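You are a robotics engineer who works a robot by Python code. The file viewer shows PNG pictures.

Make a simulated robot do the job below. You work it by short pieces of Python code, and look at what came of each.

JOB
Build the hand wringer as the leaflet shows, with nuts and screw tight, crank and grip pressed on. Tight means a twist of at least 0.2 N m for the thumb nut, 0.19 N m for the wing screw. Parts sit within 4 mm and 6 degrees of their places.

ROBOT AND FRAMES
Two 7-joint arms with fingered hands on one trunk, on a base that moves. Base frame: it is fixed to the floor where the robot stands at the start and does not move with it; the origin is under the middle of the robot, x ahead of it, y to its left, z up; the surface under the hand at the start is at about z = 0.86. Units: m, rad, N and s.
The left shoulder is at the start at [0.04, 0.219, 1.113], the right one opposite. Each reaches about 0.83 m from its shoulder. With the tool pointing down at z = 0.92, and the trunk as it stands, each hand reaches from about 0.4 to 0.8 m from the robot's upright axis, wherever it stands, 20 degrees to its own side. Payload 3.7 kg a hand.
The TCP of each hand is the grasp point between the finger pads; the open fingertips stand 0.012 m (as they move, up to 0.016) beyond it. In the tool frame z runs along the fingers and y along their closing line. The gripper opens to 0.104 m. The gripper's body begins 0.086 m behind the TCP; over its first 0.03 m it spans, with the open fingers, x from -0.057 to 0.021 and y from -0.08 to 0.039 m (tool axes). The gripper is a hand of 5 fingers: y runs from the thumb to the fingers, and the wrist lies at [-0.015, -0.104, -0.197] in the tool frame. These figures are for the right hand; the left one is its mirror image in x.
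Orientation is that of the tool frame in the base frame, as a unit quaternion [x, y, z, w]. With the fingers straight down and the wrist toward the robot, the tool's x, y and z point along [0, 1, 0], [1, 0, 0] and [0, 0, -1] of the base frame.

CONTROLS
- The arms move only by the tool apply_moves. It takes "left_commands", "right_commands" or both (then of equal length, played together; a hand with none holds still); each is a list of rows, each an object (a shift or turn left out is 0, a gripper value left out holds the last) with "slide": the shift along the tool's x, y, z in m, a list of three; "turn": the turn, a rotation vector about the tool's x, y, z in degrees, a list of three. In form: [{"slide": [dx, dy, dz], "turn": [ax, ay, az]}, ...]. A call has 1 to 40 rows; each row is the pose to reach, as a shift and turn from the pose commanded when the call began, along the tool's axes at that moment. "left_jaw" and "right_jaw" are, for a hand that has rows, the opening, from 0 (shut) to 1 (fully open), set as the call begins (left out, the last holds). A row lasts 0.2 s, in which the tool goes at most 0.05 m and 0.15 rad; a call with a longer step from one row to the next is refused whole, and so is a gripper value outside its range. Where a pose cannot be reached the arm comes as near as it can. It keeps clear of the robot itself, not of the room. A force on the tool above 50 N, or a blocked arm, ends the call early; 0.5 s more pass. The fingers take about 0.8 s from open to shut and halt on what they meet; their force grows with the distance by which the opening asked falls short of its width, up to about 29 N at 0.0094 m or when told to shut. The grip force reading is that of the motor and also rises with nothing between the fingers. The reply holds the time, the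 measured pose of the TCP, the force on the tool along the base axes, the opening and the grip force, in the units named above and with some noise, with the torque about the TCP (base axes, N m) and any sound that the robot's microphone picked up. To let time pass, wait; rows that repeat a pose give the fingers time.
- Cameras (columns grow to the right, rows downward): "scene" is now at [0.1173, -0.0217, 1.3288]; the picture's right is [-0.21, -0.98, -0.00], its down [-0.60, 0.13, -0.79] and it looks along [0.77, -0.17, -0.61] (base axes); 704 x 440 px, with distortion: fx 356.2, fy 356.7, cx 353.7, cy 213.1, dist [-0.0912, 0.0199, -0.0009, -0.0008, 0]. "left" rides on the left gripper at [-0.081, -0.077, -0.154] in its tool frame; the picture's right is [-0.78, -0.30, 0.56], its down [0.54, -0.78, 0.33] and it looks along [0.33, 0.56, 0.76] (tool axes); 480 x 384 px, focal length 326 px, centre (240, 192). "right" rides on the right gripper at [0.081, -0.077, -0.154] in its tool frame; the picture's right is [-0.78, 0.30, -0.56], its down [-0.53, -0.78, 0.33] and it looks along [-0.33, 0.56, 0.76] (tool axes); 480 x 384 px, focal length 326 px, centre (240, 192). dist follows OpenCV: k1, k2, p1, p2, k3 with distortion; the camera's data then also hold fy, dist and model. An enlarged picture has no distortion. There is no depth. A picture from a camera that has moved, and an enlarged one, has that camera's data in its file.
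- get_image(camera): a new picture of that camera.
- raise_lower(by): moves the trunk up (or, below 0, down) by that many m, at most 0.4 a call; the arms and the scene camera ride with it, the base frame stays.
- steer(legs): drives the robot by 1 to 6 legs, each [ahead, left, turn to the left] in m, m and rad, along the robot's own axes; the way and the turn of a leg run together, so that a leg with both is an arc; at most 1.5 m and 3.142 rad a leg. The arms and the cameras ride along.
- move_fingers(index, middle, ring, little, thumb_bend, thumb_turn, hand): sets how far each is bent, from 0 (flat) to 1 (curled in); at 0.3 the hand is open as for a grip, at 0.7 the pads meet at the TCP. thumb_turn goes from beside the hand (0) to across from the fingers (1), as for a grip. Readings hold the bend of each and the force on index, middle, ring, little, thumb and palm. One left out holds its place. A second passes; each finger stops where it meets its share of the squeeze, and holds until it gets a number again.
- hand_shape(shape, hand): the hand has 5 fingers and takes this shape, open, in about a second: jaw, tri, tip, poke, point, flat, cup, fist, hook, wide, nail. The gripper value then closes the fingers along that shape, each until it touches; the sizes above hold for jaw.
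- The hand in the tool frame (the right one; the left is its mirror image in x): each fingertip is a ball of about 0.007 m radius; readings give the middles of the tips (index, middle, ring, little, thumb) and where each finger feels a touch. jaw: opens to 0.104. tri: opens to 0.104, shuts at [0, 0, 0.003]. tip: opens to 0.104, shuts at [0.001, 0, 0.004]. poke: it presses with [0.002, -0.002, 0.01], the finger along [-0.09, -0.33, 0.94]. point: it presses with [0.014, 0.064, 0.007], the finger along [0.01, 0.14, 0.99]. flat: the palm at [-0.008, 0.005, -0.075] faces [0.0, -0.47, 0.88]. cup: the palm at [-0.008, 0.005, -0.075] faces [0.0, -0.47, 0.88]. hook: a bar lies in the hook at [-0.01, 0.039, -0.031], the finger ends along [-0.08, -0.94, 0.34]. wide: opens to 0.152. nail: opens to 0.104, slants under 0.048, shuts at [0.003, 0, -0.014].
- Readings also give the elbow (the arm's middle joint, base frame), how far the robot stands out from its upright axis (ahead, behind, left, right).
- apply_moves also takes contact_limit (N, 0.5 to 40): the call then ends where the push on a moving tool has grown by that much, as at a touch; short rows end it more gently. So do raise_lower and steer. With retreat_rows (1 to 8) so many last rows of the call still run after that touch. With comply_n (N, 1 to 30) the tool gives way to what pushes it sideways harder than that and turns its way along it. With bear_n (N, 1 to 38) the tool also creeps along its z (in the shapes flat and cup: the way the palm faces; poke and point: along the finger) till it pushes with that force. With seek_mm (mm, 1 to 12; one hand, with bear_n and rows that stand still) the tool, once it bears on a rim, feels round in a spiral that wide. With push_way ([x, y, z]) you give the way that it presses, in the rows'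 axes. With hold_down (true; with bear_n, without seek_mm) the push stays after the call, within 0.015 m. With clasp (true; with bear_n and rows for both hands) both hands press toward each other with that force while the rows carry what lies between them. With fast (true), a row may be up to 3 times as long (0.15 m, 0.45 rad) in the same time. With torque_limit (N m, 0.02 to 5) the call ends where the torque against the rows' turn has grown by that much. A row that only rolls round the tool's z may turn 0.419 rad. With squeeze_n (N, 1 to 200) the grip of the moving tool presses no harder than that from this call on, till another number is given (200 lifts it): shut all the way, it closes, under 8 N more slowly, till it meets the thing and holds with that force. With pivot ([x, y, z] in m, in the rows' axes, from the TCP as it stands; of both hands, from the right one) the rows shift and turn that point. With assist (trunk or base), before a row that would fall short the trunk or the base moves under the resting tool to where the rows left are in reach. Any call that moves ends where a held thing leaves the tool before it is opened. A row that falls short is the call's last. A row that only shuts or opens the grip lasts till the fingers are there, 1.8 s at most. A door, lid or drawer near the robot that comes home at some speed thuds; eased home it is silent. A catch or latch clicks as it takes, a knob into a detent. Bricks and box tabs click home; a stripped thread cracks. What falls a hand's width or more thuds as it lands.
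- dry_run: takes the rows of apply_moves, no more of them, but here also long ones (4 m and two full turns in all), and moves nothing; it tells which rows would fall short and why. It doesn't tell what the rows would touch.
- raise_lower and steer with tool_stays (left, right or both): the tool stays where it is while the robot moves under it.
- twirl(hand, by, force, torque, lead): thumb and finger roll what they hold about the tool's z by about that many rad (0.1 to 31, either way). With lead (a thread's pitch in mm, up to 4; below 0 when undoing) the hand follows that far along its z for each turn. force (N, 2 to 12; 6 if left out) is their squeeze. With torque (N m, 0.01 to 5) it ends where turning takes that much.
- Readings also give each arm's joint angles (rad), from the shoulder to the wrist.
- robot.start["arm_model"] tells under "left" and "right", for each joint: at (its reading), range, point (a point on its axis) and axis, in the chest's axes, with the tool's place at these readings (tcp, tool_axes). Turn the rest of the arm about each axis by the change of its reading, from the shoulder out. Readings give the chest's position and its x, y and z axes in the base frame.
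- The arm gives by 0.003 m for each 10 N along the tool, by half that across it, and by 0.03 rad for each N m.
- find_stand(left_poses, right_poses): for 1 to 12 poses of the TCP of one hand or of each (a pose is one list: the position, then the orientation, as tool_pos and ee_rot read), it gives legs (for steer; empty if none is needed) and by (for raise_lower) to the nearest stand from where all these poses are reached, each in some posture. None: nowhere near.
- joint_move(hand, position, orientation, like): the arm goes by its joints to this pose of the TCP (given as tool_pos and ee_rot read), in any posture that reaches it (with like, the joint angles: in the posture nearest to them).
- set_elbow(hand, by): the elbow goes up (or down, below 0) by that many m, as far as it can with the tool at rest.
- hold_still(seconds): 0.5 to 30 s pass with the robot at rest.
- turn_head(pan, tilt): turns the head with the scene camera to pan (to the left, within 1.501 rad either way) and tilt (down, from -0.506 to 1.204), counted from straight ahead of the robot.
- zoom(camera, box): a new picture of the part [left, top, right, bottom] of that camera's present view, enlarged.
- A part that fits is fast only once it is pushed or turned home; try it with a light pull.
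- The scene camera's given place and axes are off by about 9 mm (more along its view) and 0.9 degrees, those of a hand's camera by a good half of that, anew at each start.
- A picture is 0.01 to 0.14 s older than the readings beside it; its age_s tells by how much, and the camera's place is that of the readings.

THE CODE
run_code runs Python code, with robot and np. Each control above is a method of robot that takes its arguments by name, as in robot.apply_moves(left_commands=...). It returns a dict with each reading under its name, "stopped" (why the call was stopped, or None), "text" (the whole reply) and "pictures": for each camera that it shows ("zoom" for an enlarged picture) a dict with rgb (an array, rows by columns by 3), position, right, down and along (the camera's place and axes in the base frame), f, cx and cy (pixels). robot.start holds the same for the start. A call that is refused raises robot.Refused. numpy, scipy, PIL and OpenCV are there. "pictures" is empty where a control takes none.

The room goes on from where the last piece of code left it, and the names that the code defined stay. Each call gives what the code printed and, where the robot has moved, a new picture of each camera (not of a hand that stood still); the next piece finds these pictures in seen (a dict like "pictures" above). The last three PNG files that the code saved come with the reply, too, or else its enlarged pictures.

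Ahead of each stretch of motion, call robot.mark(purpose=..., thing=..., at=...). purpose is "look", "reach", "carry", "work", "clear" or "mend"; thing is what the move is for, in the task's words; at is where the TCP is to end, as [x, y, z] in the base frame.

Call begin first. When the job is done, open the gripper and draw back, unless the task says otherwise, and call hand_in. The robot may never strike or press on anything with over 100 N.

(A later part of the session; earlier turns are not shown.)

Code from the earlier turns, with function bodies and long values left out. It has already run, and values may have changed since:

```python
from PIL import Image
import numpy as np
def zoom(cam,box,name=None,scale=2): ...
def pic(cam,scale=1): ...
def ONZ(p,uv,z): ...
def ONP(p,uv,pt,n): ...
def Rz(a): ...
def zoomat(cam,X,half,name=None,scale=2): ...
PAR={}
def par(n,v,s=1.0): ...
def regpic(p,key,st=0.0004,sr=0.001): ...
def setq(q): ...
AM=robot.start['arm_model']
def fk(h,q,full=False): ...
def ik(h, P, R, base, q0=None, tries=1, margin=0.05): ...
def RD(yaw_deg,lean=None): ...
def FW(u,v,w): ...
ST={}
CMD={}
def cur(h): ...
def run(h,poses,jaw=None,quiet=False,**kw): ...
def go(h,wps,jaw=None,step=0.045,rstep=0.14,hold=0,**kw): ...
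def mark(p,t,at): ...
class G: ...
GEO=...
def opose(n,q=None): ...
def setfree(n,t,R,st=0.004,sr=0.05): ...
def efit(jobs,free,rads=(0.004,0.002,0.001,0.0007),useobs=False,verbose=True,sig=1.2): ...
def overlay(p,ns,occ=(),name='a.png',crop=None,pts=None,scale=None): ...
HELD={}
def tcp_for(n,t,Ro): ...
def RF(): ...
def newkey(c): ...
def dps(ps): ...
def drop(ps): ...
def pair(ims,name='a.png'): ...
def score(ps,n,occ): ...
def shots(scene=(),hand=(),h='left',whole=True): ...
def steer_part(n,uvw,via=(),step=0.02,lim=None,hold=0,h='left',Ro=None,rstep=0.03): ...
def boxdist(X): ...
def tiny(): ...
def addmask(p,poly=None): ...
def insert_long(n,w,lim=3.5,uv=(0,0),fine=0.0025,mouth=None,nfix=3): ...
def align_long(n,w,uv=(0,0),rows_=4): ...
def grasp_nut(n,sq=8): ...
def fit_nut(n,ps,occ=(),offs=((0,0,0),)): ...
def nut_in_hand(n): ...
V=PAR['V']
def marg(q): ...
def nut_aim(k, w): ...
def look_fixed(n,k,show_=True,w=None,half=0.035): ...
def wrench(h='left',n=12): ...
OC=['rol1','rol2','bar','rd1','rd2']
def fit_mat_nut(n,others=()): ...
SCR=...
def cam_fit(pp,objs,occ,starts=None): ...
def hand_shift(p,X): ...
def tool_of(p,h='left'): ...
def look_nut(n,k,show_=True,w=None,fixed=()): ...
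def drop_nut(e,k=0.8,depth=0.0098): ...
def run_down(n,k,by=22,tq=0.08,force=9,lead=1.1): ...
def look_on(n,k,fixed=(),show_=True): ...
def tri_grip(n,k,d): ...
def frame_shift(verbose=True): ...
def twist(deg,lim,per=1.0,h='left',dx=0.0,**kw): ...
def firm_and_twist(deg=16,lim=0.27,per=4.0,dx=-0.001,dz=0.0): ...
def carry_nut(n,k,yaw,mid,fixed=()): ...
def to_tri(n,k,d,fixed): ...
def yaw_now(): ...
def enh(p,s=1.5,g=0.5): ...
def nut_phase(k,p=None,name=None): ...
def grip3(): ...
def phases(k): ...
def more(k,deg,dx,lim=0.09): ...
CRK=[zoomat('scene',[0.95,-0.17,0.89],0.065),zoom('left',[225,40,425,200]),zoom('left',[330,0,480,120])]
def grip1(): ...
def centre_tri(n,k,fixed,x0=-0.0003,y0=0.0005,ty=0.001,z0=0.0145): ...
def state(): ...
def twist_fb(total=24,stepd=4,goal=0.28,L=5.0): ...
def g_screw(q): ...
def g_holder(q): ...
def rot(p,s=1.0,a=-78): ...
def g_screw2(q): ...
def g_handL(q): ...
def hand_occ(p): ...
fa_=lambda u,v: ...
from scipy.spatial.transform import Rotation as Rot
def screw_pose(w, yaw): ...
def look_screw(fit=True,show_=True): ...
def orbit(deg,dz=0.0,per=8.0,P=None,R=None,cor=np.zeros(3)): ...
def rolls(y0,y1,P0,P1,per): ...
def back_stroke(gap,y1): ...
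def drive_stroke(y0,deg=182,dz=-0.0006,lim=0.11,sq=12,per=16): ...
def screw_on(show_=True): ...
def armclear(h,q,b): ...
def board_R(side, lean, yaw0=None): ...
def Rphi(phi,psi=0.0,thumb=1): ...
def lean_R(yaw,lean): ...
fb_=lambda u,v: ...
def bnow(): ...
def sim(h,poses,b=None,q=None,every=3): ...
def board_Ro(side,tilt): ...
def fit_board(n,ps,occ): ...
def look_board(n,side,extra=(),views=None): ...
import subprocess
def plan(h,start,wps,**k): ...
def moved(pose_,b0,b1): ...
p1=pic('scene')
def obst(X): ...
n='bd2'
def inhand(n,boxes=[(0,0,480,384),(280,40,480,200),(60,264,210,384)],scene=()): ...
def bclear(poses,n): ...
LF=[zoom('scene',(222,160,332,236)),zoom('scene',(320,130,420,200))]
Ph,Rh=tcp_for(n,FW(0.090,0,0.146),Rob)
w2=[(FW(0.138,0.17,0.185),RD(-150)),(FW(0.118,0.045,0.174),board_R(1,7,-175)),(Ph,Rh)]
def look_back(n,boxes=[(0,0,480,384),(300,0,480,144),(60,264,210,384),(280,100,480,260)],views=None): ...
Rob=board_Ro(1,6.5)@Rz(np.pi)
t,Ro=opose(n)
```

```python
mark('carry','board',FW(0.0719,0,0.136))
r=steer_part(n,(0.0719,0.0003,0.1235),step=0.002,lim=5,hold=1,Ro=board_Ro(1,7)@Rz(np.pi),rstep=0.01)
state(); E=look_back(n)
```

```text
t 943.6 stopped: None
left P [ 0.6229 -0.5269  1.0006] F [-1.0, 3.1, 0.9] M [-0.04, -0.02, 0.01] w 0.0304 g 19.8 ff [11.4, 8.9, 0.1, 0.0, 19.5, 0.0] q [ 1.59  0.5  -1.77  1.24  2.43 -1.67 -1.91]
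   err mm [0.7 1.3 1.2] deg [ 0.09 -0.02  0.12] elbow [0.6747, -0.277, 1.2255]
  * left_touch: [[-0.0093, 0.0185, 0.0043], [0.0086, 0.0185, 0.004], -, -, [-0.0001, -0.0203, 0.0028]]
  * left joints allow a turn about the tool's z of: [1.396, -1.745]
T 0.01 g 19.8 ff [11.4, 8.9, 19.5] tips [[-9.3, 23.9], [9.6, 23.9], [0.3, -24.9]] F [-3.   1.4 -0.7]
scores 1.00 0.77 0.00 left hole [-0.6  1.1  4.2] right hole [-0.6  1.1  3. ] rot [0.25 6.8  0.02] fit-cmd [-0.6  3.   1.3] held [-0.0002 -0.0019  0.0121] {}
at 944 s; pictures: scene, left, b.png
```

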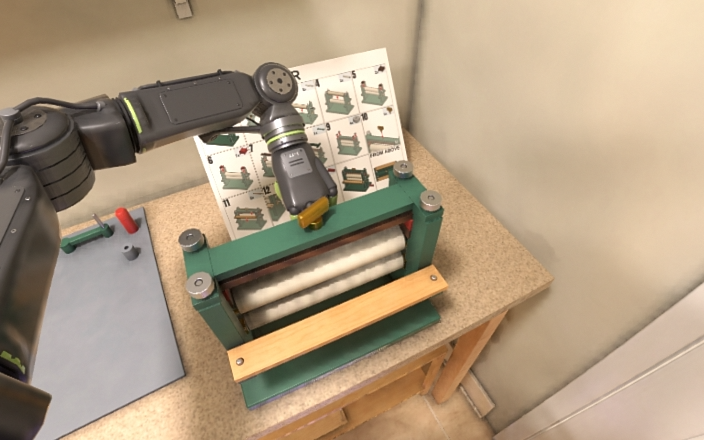

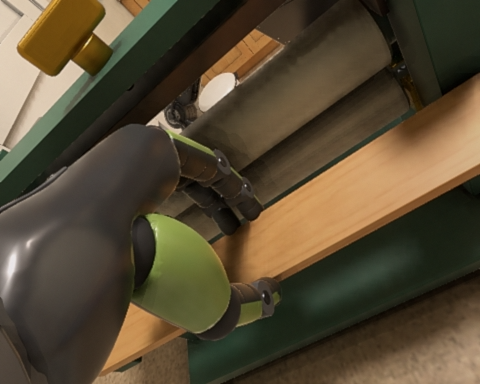

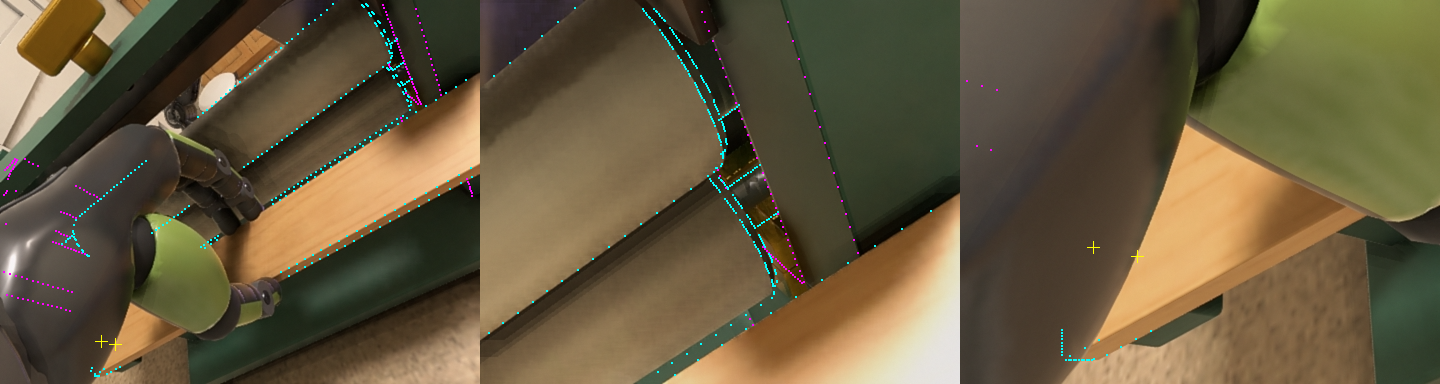

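```python
P,R=CMD['left']; P=P+[0,0.001,0]; R2=Rot.from_rotvec(RF()@np.array([0,np.radians(3),0])).as_matrix()@R
mark('clear','board',P-R2[:,2]*0.07)
r=run('left',[(P,R2),(P,R2),(P-R2[:,2]*0.008,R2),(P-R2[:,2]*0.016,R2),(P-R2[:,2]*0.024,R2)],jaw=0.45,contact_limit=8); state()
if not r['stopped']: r=go('left',[(FW(0.10,0.02,0.215),R2)],step=0.03)
h1=zoom('left',(330,60,480,180)); h2=zoom('left',(90,240,240,360))
```

```text
t 945.8 stopped: None
left P [ 0.6297 -0.5294  1.0213] F [-0.3, 0.1, 0.1] M [-0.01, 0.03, -0.01] w 0.0470 g 0.0 ff [0.1, 0.0, 0.1, 0.0, 0.0, 0.1] q [ 1.59  0.49 -1.75  1.17  2.47 -1.75 -1.92]
   err mm [ 2.1 -1.8 -1.5] deg [-0.02  0.09  0.03] elbow [0.67, -0.2792, 1.2332]
  * left joints allow a turn about the tool's z of: [1.222, -5.061]
T -0.01 g 0.0 ff [0.1, 0.0, 0.0] tips [[-9.0, 30.6], [9.3, 30.4], [0.3, -32.0]] F [-0.1  0.3 -0. ]
t 946.9 stopped: None
left P [ 0.6523 -0.5088  1.0774] F [-0.2, 0.3, -0.3] M [0.01, 0.0, 0.01] w 0.0470 g 0.1 ff [0.0, 0.0, 0.0, 0.0, 0.0, 0.0] q [ 1.68  0.52 -1.72  1.13  2.5  -1.87 -1.9 ]
   err mm [ 0.7 -0.5 -1.9] deg [-0.17  0.08  0.13] elbow [0.6697, -0.2676, 1.2565]
  * left joints allow a turn about the tool's z of: [1.047, -5.061]
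at 947 s; pictures: scene, left, 1638_zoom.png, 1639_zoom.png
```

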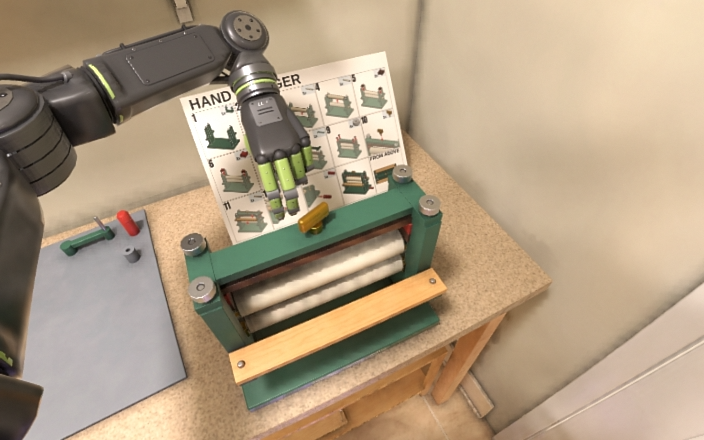

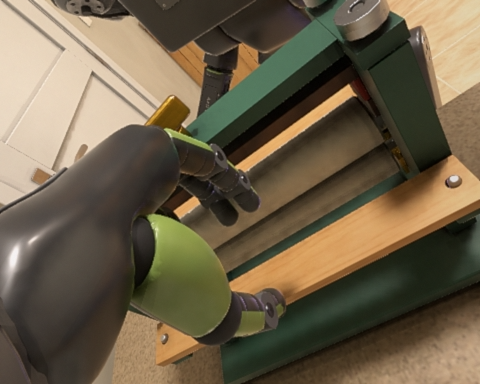

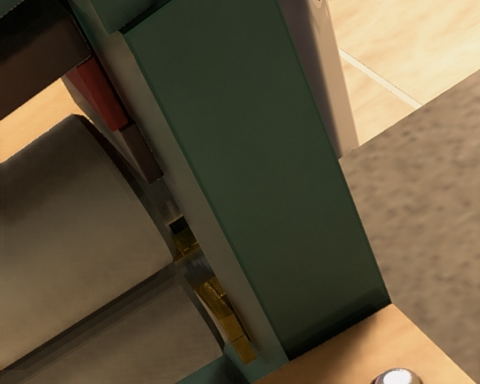

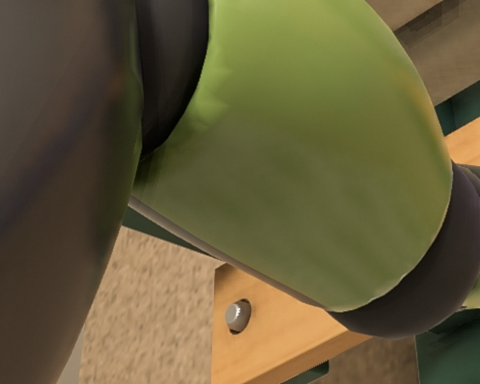

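```python
setfree('bd2',FW(0.0719,0,0.1206),RF()); 
print(subprocess.run("sed -n '1,103p' lib5.py | cut -c1-230",shell=True,capture_output=True,text=True).stdout)
CRK.append(zoomat('scene',[0.945,-0.175,0.89],0.075))
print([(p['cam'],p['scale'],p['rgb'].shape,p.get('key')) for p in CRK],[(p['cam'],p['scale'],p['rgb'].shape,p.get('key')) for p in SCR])
ims=[Image.fromarray(np.asarray(p['rgb']).astype('uint8')) for p in CRK]; pair(ims[:3],'a.png'); pair(ims[3:],'b.png'); pair([Image.fromarray(np.asarray(p['rgb']).astype('uint8')) for p in SCR[2:]],'c.png')
```

```text
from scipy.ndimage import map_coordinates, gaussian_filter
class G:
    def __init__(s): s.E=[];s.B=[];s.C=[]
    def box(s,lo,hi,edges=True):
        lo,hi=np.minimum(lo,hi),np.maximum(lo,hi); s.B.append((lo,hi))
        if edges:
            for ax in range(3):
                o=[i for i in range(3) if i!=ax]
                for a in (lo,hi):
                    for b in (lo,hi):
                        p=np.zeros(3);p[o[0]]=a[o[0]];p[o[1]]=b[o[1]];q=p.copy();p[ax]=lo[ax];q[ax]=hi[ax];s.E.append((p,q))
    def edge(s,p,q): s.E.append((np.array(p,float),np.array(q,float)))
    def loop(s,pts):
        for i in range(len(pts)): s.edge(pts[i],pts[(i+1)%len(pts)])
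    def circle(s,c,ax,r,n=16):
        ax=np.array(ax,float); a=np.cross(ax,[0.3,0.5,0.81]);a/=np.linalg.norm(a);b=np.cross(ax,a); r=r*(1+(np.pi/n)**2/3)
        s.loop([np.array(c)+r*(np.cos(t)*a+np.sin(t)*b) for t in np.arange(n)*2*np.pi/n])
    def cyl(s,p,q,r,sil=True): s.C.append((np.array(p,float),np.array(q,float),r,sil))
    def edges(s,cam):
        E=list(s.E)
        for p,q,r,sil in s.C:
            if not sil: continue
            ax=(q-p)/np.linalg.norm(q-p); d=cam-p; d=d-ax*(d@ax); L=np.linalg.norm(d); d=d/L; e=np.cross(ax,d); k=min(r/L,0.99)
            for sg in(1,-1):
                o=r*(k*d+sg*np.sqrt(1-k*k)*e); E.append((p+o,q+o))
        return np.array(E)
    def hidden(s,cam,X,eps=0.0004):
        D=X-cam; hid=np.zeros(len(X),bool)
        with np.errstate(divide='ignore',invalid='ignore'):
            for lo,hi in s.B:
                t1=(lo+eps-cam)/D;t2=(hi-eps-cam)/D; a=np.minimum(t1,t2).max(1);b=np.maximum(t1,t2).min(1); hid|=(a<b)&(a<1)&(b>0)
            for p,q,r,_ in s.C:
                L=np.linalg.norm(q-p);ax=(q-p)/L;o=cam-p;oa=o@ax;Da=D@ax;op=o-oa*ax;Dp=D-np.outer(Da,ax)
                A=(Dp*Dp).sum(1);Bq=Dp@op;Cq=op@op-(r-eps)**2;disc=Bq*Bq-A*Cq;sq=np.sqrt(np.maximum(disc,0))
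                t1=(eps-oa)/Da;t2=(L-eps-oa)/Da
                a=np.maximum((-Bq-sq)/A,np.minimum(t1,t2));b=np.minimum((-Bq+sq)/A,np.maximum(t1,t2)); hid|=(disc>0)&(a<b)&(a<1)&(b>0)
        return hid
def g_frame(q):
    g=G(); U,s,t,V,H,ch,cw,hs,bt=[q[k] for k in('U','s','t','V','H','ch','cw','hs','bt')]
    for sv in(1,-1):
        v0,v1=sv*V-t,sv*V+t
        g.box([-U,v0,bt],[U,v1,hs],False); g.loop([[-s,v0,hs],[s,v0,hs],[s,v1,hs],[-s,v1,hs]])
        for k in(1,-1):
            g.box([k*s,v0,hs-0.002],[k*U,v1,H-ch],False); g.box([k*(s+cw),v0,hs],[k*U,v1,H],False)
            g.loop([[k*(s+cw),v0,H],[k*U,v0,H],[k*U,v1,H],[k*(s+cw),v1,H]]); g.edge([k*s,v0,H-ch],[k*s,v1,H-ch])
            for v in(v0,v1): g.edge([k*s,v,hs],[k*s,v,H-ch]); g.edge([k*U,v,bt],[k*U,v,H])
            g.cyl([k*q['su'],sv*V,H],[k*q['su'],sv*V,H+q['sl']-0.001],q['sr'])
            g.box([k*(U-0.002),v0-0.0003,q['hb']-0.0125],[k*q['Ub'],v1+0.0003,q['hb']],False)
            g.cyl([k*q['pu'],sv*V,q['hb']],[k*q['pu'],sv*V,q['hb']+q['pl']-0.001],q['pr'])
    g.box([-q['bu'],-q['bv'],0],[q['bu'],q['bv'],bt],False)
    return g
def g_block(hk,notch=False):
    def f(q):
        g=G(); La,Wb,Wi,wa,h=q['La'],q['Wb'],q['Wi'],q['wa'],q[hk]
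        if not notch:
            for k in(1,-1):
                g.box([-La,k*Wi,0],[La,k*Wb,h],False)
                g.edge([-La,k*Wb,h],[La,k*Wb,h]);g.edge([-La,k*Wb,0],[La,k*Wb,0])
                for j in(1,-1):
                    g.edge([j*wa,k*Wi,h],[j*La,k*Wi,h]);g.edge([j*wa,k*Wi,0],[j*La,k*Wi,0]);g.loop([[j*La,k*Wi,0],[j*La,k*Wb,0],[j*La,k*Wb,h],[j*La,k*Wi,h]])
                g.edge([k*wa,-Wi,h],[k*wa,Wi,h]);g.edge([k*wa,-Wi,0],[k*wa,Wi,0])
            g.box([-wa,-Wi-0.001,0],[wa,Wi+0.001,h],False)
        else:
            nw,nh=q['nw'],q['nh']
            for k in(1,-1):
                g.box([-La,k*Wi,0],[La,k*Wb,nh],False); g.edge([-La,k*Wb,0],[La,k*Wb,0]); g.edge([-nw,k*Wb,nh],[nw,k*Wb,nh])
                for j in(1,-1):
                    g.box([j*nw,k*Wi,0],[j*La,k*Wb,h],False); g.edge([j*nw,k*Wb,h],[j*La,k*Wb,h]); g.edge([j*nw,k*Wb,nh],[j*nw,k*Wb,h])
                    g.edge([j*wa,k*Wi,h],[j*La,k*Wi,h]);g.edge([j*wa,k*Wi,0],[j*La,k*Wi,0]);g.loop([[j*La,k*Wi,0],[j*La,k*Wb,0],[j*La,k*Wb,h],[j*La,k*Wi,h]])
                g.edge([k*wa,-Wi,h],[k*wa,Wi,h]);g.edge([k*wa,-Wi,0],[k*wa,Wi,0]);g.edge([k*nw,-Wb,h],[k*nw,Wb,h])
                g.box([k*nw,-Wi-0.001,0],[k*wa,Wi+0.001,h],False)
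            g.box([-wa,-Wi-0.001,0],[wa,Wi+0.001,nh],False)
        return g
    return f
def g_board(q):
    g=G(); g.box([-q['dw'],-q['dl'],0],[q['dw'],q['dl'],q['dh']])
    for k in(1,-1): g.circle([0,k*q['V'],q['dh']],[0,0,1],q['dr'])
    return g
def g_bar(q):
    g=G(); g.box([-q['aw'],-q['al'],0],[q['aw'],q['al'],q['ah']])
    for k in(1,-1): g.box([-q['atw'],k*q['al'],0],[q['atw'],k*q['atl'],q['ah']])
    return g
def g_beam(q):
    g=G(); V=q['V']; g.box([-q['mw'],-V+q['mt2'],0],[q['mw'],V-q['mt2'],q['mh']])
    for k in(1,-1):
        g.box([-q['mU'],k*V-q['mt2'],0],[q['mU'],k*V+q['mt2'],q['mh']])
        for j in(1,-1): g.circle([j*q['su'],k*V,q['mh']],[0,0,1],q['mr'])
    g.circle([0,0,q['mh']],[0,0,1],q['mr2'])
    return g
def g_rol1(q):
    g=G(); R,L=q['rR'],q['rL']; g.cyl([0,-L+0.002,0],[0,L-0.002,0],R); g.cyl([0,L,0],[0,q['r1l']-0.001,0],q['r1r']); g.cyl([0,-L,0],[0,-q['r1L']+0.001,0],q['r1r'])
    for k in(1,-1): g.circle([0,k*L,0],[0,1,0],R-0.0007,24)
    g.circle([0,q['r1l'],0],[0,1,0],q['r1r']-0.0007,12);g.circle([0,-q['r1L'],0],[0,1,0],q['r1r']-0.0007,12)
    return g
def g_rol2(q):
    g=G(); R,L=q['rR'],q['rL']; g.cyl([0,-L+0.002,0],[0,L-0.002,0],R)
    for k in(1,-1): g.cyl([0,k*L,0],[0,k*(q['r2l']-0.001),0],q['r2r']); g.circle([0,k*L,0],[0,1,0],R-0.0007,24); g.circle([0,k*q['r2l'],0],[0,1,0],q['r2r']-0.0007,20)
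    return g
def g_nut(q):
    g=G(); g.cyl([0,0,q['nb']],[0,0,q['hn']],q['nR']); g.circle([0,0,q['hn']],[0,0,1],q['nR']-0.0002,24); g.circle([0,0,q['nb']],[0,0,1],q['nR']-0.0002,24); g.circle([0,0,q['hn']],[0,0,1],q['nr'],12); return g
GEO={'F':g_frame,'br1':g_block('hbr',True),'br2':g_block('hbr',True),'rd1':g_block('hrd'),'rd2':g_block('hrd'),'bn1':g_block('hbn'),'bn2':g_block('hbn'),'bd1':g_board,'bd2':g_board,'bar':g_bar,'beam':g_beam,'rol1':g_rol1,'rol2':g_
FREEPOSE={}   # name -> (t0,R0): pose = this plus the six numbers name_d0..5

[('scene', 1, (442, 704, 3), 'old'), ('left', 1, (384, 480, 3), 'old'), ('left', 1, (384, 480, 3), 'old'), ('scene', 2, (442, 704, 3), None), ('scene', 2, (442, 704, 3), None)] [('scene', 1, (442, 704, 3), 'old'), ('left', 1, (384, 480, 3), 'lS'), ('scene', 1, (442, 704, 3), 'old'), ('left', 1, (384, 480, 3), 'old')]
at 947 s; pictures: a.png, b.png, c.png
```

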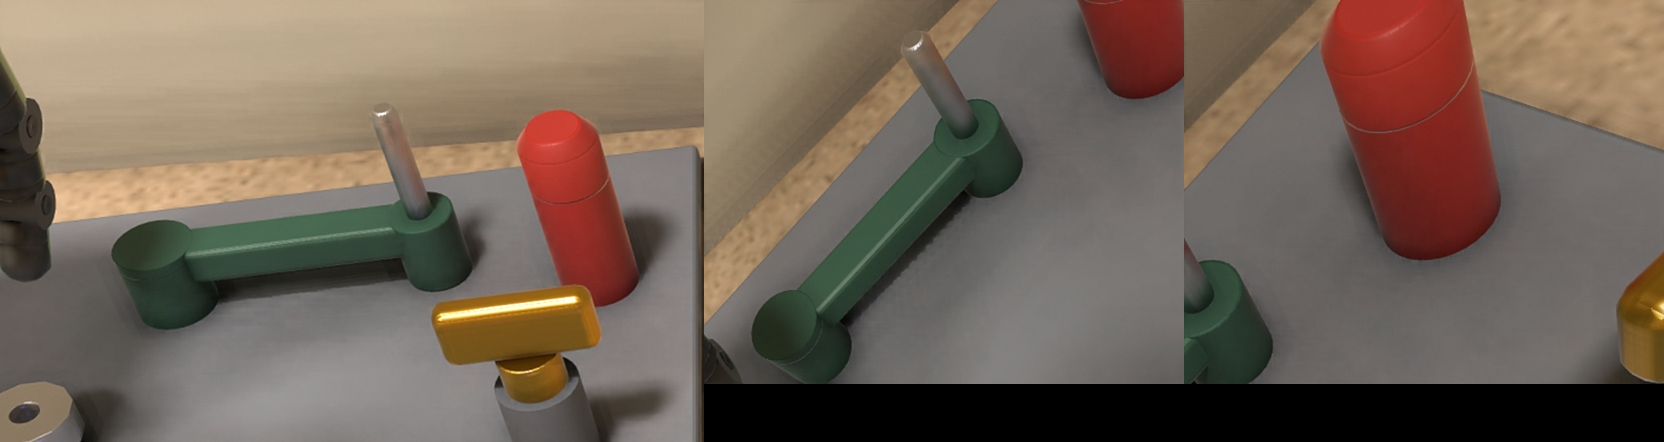

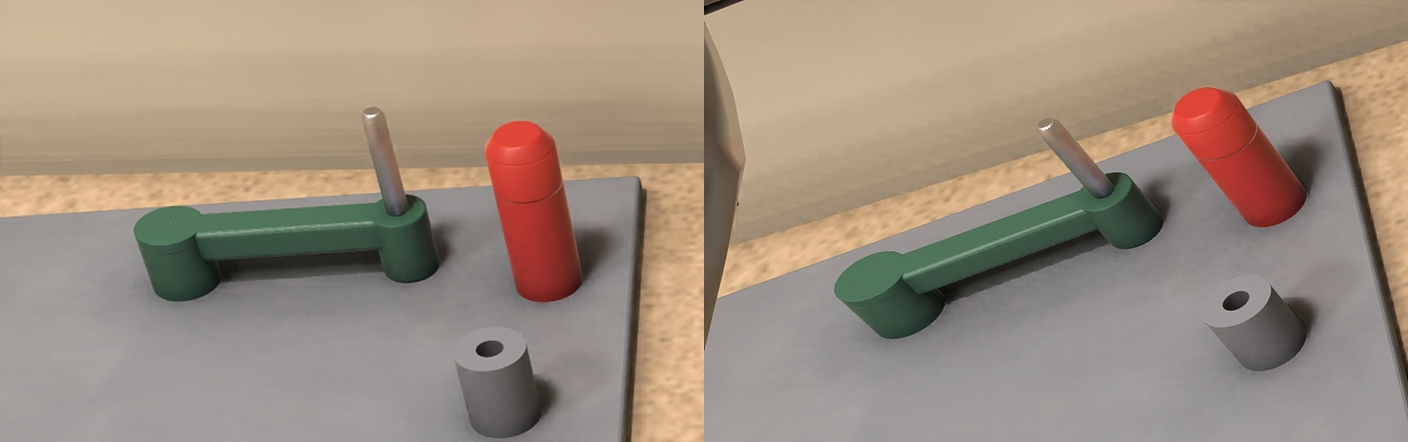

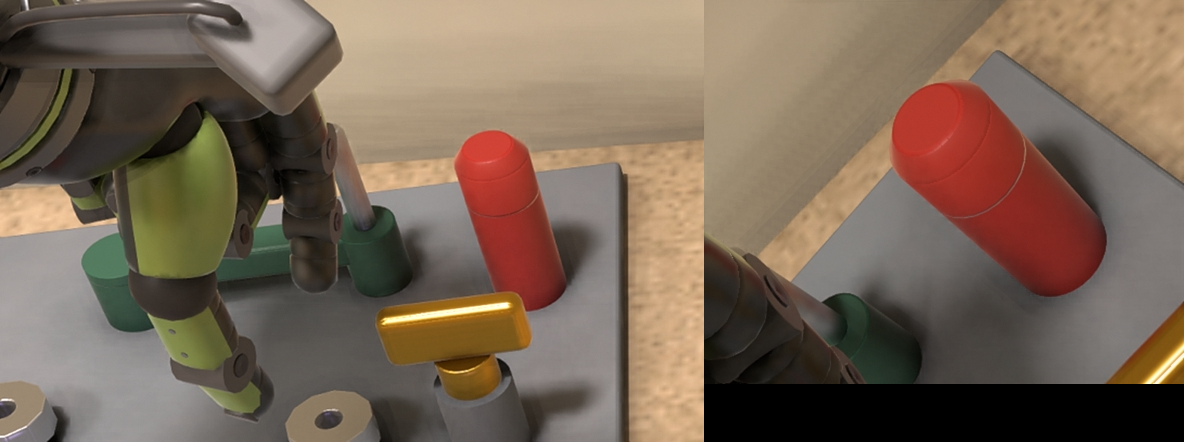

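```python
def g_ck(q):
    g=G(); R,h,L,r,w,b,p,t=[q[k] for k in('kR','kh','kL','kr','kw','kb','kp','kt')]
    g.cyl([0,0,0],[0,0,h],R); g.circle([0,0,h],[0,0,1],R,20); g.circle([0,0,0],[0,0,1],R,20)
    g.cyl([0,-L,0.0005],[0,-L,h-0.0005],r); g.circle([0,-L,h],[0,0,1],r-0.0003,16); g.circle([0,-L,0],[0,0,1],r-0.0003,16)
    g.box([-w,-L+0.004,b],[w,-0.004,h-0.0001],False)
    for k in(1,-1):
        for z in(b+0.0003,h-0.0003): g.edge([k*(w-0.0003),-L+r,z],[k*(w-0.0003),-R,z])
    g.cyl([0,-L,h],[0,-L,t-0.002],p); g.circle([0,-L,t],[0,0,1],p-0.0012,10)
    return g
def g_gp(q):
    g=G(); g.cyl([0,0,0],[0,0,q['gc']],q['gR']); g.circle([0,0,0],[0,0,1],q['gR'],20); g.circle([0,0,q['gs']],[0,0,1],q['gR'],20)
    g.cyl([0,0,q['gc']],[0,0,q['gh']],q['gr'],False); g.circle([0,0,q['gh']],[0,0,1],q['gr'],16); return g
GEO['ck']=g_ck; GEO['gp']=g_gp
for k,v in dict(kR=0.012,kh=0.023,kL=0.080,kr=0.010,kw=0.006,kb=0.013,kp=0.004,kt=0.063,gR=0.012,gc=0.054,gh=0.058,gr=0.008,gs=0.038).items():
    assert k not in PAR or k[0] in 'kg'; par(k,v,0.002)
for k,v,s in(('ck_x',0.950,0.005),('ck_y',-0.109,0.005),('ck_a',-0.05,0.1),('gp_x',0.941,0.005),('gp_y',-0.241,0.005),('gp_a',0,0.01)): par(k,v,s)
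CP=[dict(p) for p in CRK+SCR[2:]]
for p in CP:
    p.pop('dp',None); p.pop('mask',None)
k1=newkey('l')
for i,p in enumerate(CP): regpic(p,k1 if i in(1,2) else newkey(p['cam']),0.001,0.002)
setq(PAR)
print(ONZ(CP[4],(2*168,2*277),PAR['zm']+0.023),ONZ(CP[4],(2*405,2*194),PAR['zm']+0.023),ONZ(CP[4],(2*497,2*104),PAR['zm']+0.058))
h_=ONZ(CP[4],(2*168,2*277),PAR['zm']+0.023); b_=ONZ(CP[4],(2*405,2*194),PAR['zm']+0.023); g_=ONZ(CP[4],(2*497,2*104),PAR['zm']+0.058)
PAR.update(ck_x=h_[0],ck_y=h_[1],ck_a=np.arctan2(b_[0]-h_[0],h_[1]-b_[1]),gp_x=g_[0],gp_y=g_[1])
jobs=[(p,(['ck','gp'] if i<5 else ['gp']),[]) for i,p in enumerate(CP)]
efit(jobs,['ck_*','gp_x','gp_y']+dps(CP),rads=(0.004,0.002),verbose=False)
fr=['ck_*','gp_x','gp_y','kR','kh','kL','kr','kw','kb','kp','kt','gR','gc','gh','gr','gs']
efit(jobs,fr+dps(CP),rads=(0.002,0.0012,0.0008,0.0005),verbose=False)
print({k:round(float(v),4) for k,v in PAR.items() if k in fr or k[:3]=='ck_'})
ims=[overlay(p,['ck','gp'],[],name=None,scale=1.0) for p in CP]; pair(ims[:3],'a.png'); pair(ims[3:5]+ims[6:],'b.png')
```

```text
[ 0.9484 -0.1096  0.8911] [ 0.9484 -0.1907  0.8911] [ 0.9381 -0.2397  0.9261]
{'ck_x': 0.9474, 'ck_y': -0.1085, 'ck_a': 0.0183, 'gp_x': 0.9351, 'gp_y': -0.2386, 'gh': 0.0606, 'kR': 0.012, 'kh': 0.0236, 'kL': 0.0799, 'kr': 0.0101, 'kw': 0.0067, 'kb': 0.0121, 'kp': 0.0039, 'kt': 0.0643, 'gR': 0.0119, 'gc': 0.054, 'gr': 0.0082, 'gs': 0.0405}
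at 947 s; pictures: a.png, b.png
```

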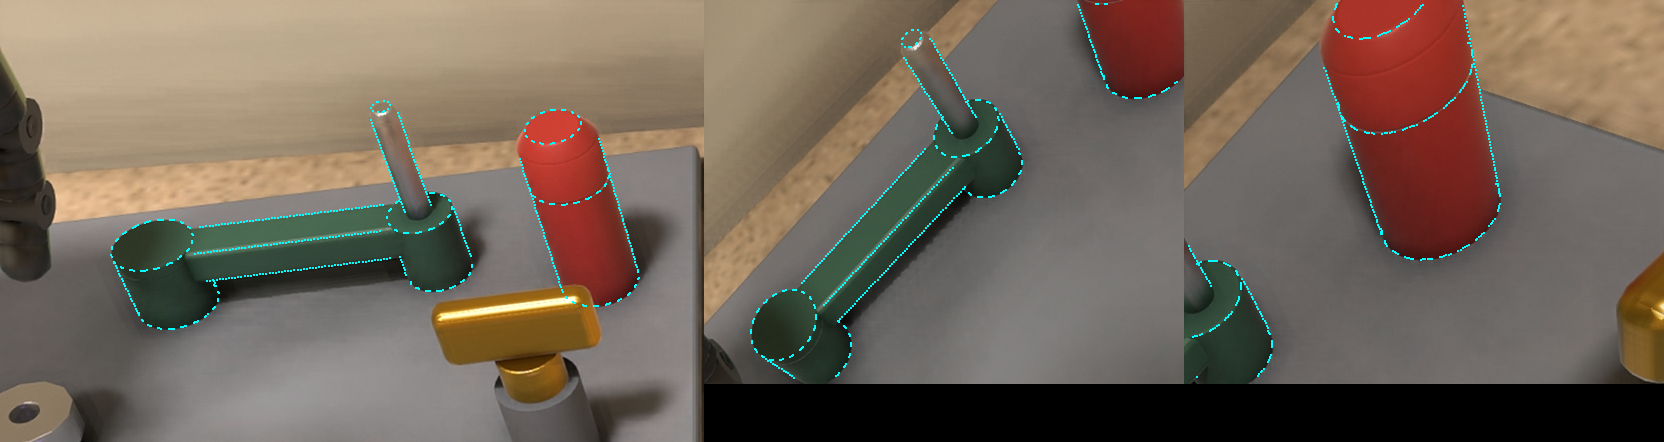

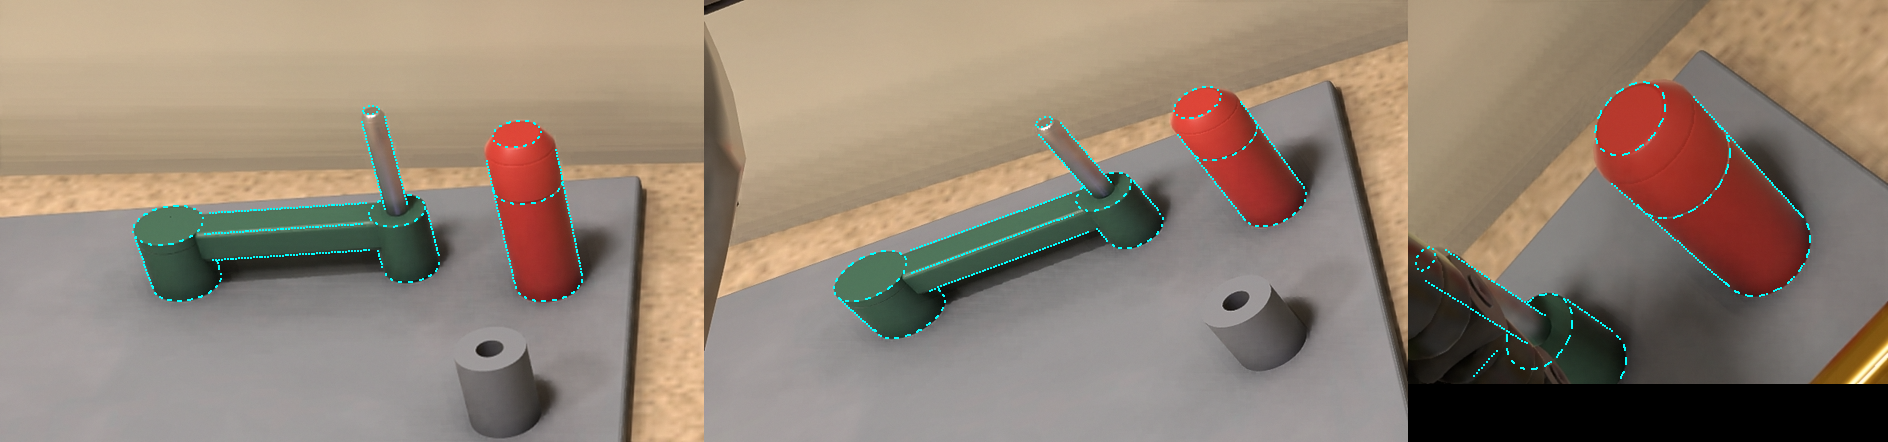

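```python
drop(CP); qr=np.array(ST['right_joint angles']); T,Rt,pts,ax=fk('right',qr,True); print(np.round(qr,2)); print(np.round(pts+[0,0,bnow()[3]],3),np.round(T+[0,0,bnow()[3]],3)); print(np.round(Rt,2))
print('cam',np.round(T+Rt@np.array([0.087,-0.087,-0.168])+[0,0,bnow()[3]],3))
p2=pic('scene',2); Image.fromarray(np.asarray(p2['rgb']).astype('uint8')).resize((1408,880),Image.LANCZOS).save('a.png')
p3=pic('left',2); Image.fromarray(np.asarray(p3['rgb']).astype('uint8')).resize((960,768),Image.LANCZOS).save('b.png')
p4=pic('right',2); Image.fromarray(np.asarray(p4['rgb']).astype('uint8')).resize((960,768),Image.LANCZOS).save('c.png')
print(ST['stands out'],bnow())
```

```text
[-0.7  -0.08  0.63  1.55 -1.91  1.18 -1.62]
[[ 0.038 -0.15   1.232]
 [ 0.037 -0.218  1.232]
 [-0.023 -0.211  1.16 ]
 [-0.154 -0.205  0.979]
 [-0.113 -0.258  0.91 ]
 [ 0.002 -0.374  0.797]
 [ 0.026 -0.346  0.756]] [ 0.134 -0.266  0.652]
[[ 0.48 -0.34  0.81]
 [-0.83  0.13  0.54]
 [-0.29 -0.93 -0.22]]
cam [ 0.069 -0.441  0.745]
[0.639, 0.291, 0.432, 0.43] (0.2003, -0.3801, -0.608, 1.2314)
at 947 s; pictures: a.png, b.png, c.png
```

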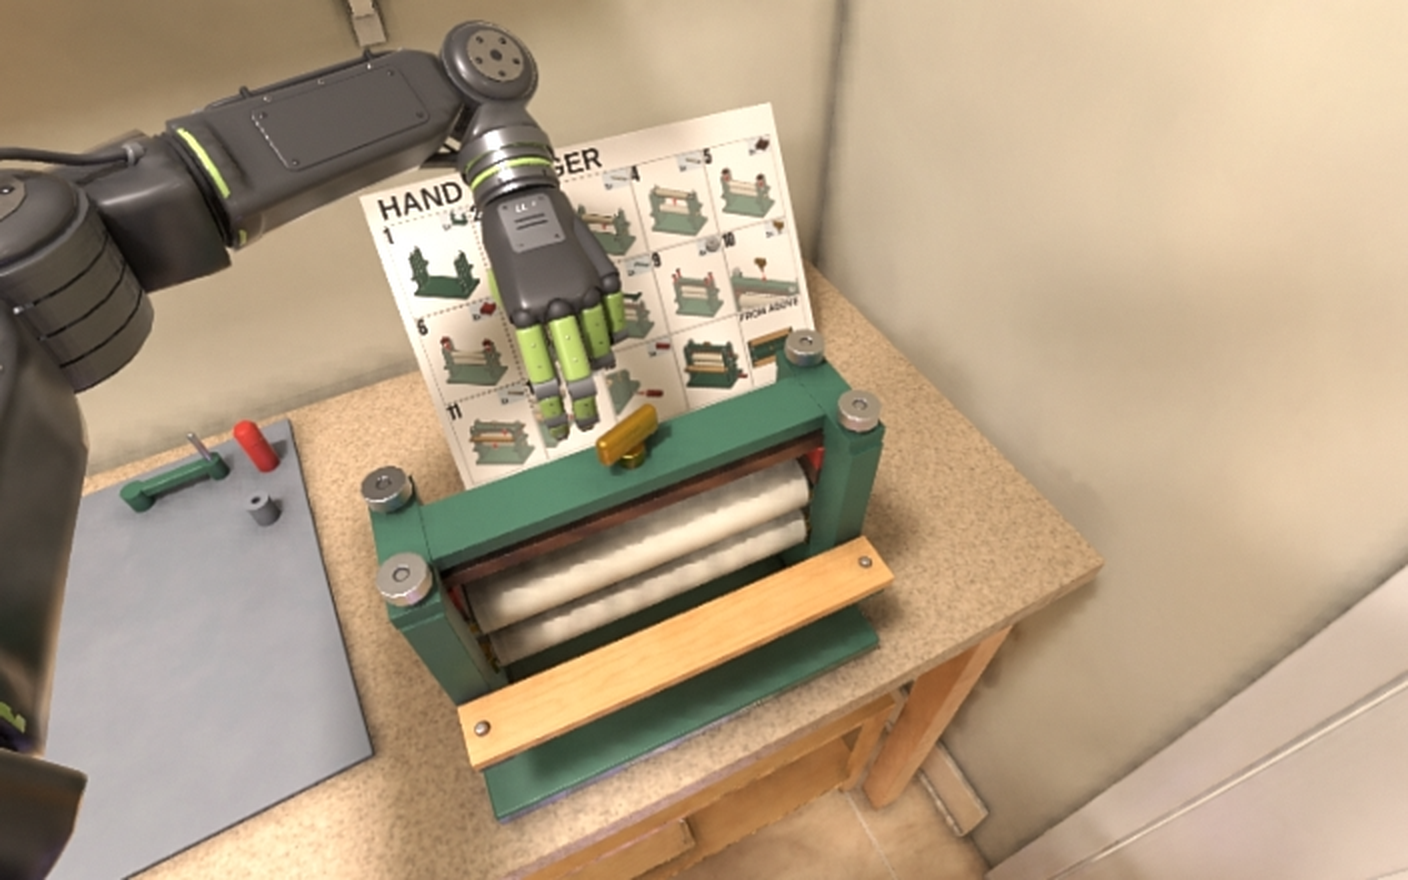

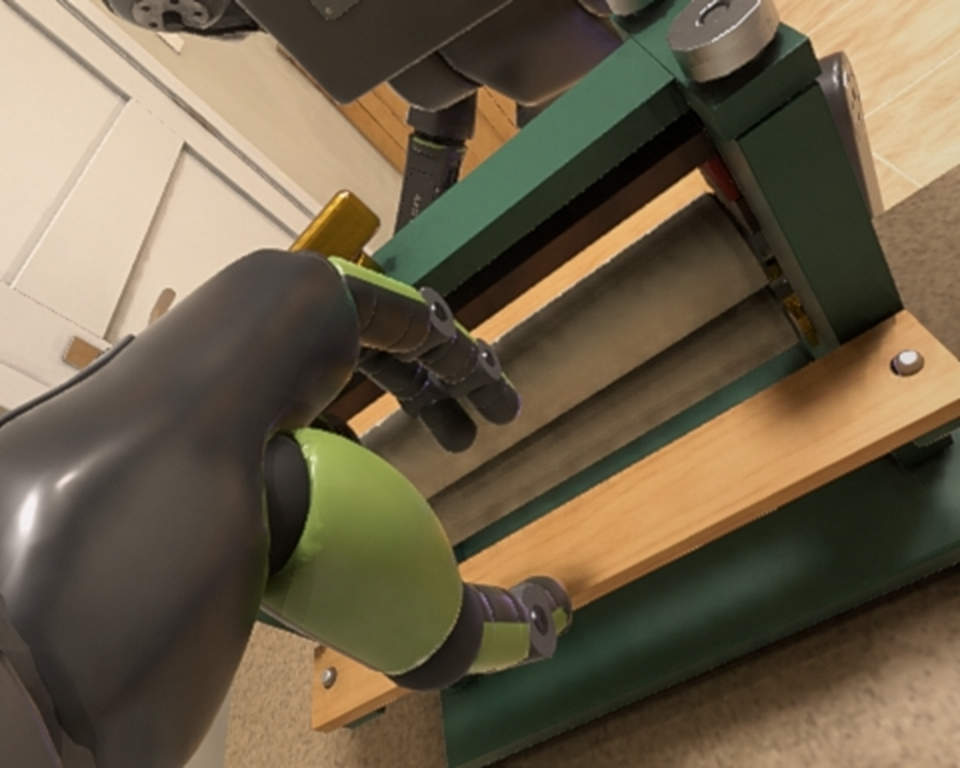

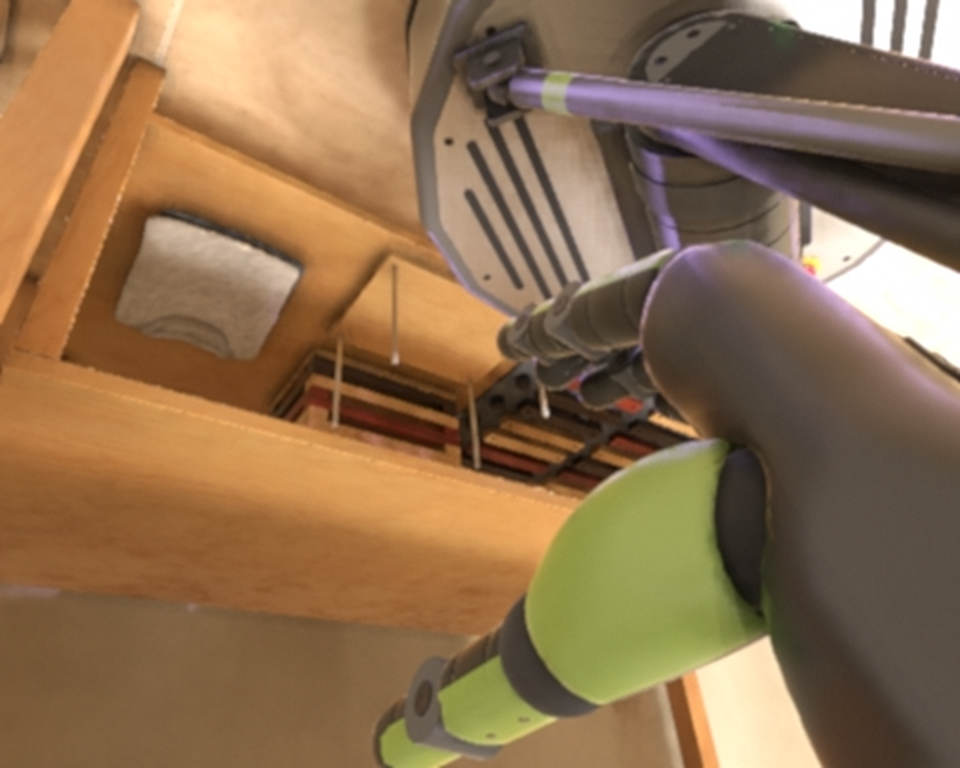

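```python
A_=ONZ(p2,(965,835),0); B_=ONZ(p2,(917,772),0); C_=ONZ(p1,(1022,872),0); D_=ONZ(p1,(985,700),0); print(A_,B_,C_,D_)
print('table corners',ONZ(p2,(1103,563),PAR['zt']),ONZ(p2,(812,262),PAR['zt']),ONZ(p1,(1249,597),PAR['zt']),ONZ(p1,(1060,250),PAR['zt']))
for y in(-0.96,-0.91): print('handle',ONP(p3,(165,300),[0,y,0],np.array([0,1.,0])),ONP(p3,(80,352),[0,y,0],np.array([0,1.,0])))
def Rck(): return RF()@Rot.from_rotvec([np.pi/2,0,0]).as_matrix()
RG=np.array(AM['left']['range'])
def marg(q): return np.minimum(q-RG[:,0],RG[:,1]-q)
qref=np.array([1.83,0.15,-1.92,1.93,0.98,-1.39,1.94])
def rclear(b):
    X=np.array([[0.069,-0.441,0],[0.002,-0.374,0],[-0.154,-0.205,0]])@Rz(b[2]).T+[b[0],b[1],0]
    return (X[:,1]-np.array([0.028,0.056,0.06])).min()
res=[]
for phi,psi in((45,0),(45,20),(45,35),(35,20),(35,35),(55,20)):
    R_=Rphi(phi,psi); P_=FW(0,-0.19,0.1135); best=[]
    for x in(-0.05,0.05,0.12,0.19):
      for y in(-0.45,-0.52,-0.58):
        for th in(-0.3,-0.6,-0.9,-1.2):
          for cz in(1.1,1.23,1.35):
            b=(x,y,th,cz)
            if rclear(b)<-0.92: continue
            q,e,el=ik('left',P_,R_,b,qref,margin=0.12)
            if e<0.001:
                c,_=armclear('left',q,b); m=marg(q)
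                if min(c.values())>0.02: best.append((round(float(m.min()),2),b,np.round(q,2),np.round(el,2),{k:round(float(v),3) for k,v in c.items() if v<0.07}))
    best.sort(key=lambda t:-t[0]); print(phi,psi,len(best))
    for t in best[:4]: print('  ',t)
tiny()
```

```text
[ 0.3241 -0.9657  0.    ] [ 0.4585 -0.9621  0.    ] [ 0.3302 -0.9588  0.    ] [ 0.6473 -0.9883  0.    ]
table corners [ 0.4067 -0.9161  0.8643] [ 0.9461 -0.958   0.8643] [ 0.4035 -0.9169  0.8643] [ 0.9598 -0.9645  0.8643]
handle [-0.0624 -0.96    0.9908] [ 0.1222 -0.96    1.0642]
handle [ 0.0176 -0.91    1.0123] [ 0.1845 -0.91    1.0786]
45 0 49
   (0.27, (-0.05, -0.45, -0.9, 1.23), array([ 1.66,  0.16, -2.29,  0.86,  1.35, -1.71,  1.22]), array([ 0.37, -0.57,  1.25]), {'frame': 0.065, 'wall': 0.052})
   (0.26, (0.05, -0.45, -0.9, 1.35), array([ 1.45,  0.02, -2.31,  0.92,  1.36, -1.7 ,  1.52]), array([ 0.44, -0.59,  1.3 ]), {'frame': 0.065, 'wall': 0.052})
   (0.24, (-0.05, -0.45, -0.9, 1.35), array([ 1.33,  0.01, -2.33,  0.44,  1.31, -1.55,  1.17]), array([ 0.33, -0.59,  1.26]), {'wall': 0.052})
   (0.24, (-0.05, -0.52, -0.9, 1.23), array([ 1.77,  0.38, -2.32,  1.29,  1.32, -1.72,  1.41]), array([ 0.41, -0.58,  1.28]), {'frame': 0.062, 'wall': 0.052})
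45 20 16
   (0.17, (-0.05, -0.45, -0.9, 1.23), array([ 1.64,  0.1 , -2.4 ,  0.98,  1.2 , -1.8 ,  1.56]), array([ 0.36, -0.58,  1.24]), {'wall': 0.052})
   (0.15, (-0.05, -0.58, -1.2, 1.35), array([ 1.48,  0.81, -2.42,  1.63,  0.96, -1.85,  2.08]), array([ 0.46, -0.67,  1.31]), {'wall': 0.052})
   (0.15, (0.05, -0.45, -0.9, 1.35), array([ 1.37, -0.09, -2.41,  0.88,  1.23, -1.84,  1.78]), array([ 0.4 , -0.61,  1.28]), {'wall': 0.052})
   (0.14, (-0.05, -0.45, -0.9, 1.1), array([ 1.94,  0.14, -2.41,  1.12,  1.3 , -1.87,  1.43]), array([ 0.36, -0.56,  1.2 ]), {'wall': 0.052})
45 35 3
   (0.12, (-0.05, -0.45, -0.9, 1.35), array([ 1.1 , -0.16, -2.45,  0.2 ,  0.92, -1.68,  1.57]), array([ 0.26, -0.59,  1.2 ]), {'wall': 0.052})
   (0.12, (-0.05, -0.45, -1.2, 1.35), array([ 1.34,  0.36, -2.45,  1.  ,  1.06, -1.87,  2.  ]), array([ 0.37, -0.64,  1.27]), {'wall': 0.052})
   (0.12, (-0.05, -0.52, -0.9, 1.35), array([ 1.33,  0.14, -2.45,  0.98,  0.96, -1.87,  1.95]), array([ 0.36, -0.63,  1.26]), {'wall': 0.052})
35 20 5
   (0.12, (-0.05, -0.45, -0.9, 1.23), array([ 1.52, -0.01, -2.45,  0.68,  1.19, -1.86,  1.33]), array([ 0.33, -0.6 ,  1.2 ]), {'wall': 0.044})
   (0.12, (-0.05, -0.45, -1.2, 1.35), array([ 1.34,  0.33, -2.45,  0.82,  1.22, -1.8 ,  1.62]), array([ 0.36, -0.64,  1.27]), {'wall': 0.045})
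   (0.12, (-0.05, -0.52, -0.9, 1.35), array([ 1.33,  0.09, -2.45,  0.79,  1.12, -1.79,  1.58]), array([ 0.35, -0.64,  1.26]), {'wall': 0.045})
   (0.12, (-0.05, -0.52, -1.2, 1.35), array([ 1.41,  0.54, -2.44,  1.22,  1.15, -1.85,  1.84]), array([ 0.41, -0.67,  1.29]), {'wall': 0.045})
35 35 0
55 20 44
   (0.23, (-0.05, -0.45, -0.9, 1.23), array([ 1.71,  0.22, -2.33,  1.2 ,  1.13, -1.74,  1.72]), array([ 0.38, -0.55,  1.26]), {'wall': 0.064})
   (0.22, (-0.05, -0.45, -0.6, 1.1), array([ 1.84, -0.18, -2.22,  0.82,  1.18, -1.71,  1.32]), array([ 0.31, -0.52,  1.17]), {'wall': 0.065})
   (0.21, (0.05, -0.45, -0.9, 1.35), array([ 1.45,  0.03, -2.35,  1.14,  1.16, -1.78,  1.99]), array([ 0.44, -0.59,  1.3 ]), {'frame': 0.066, 'wall': 0.064})
   (0.2, (-0.05, -0.52, -0.9, 1.23), array([ 1.79,  0.41, -2.37,  1.54,  1.09, -1.78,  1.87]), array([ 0.42, -0.57,  1.28]), {'frame': 0.066, 'wall': 0.064})
at 947 s; pictures: a.png
```

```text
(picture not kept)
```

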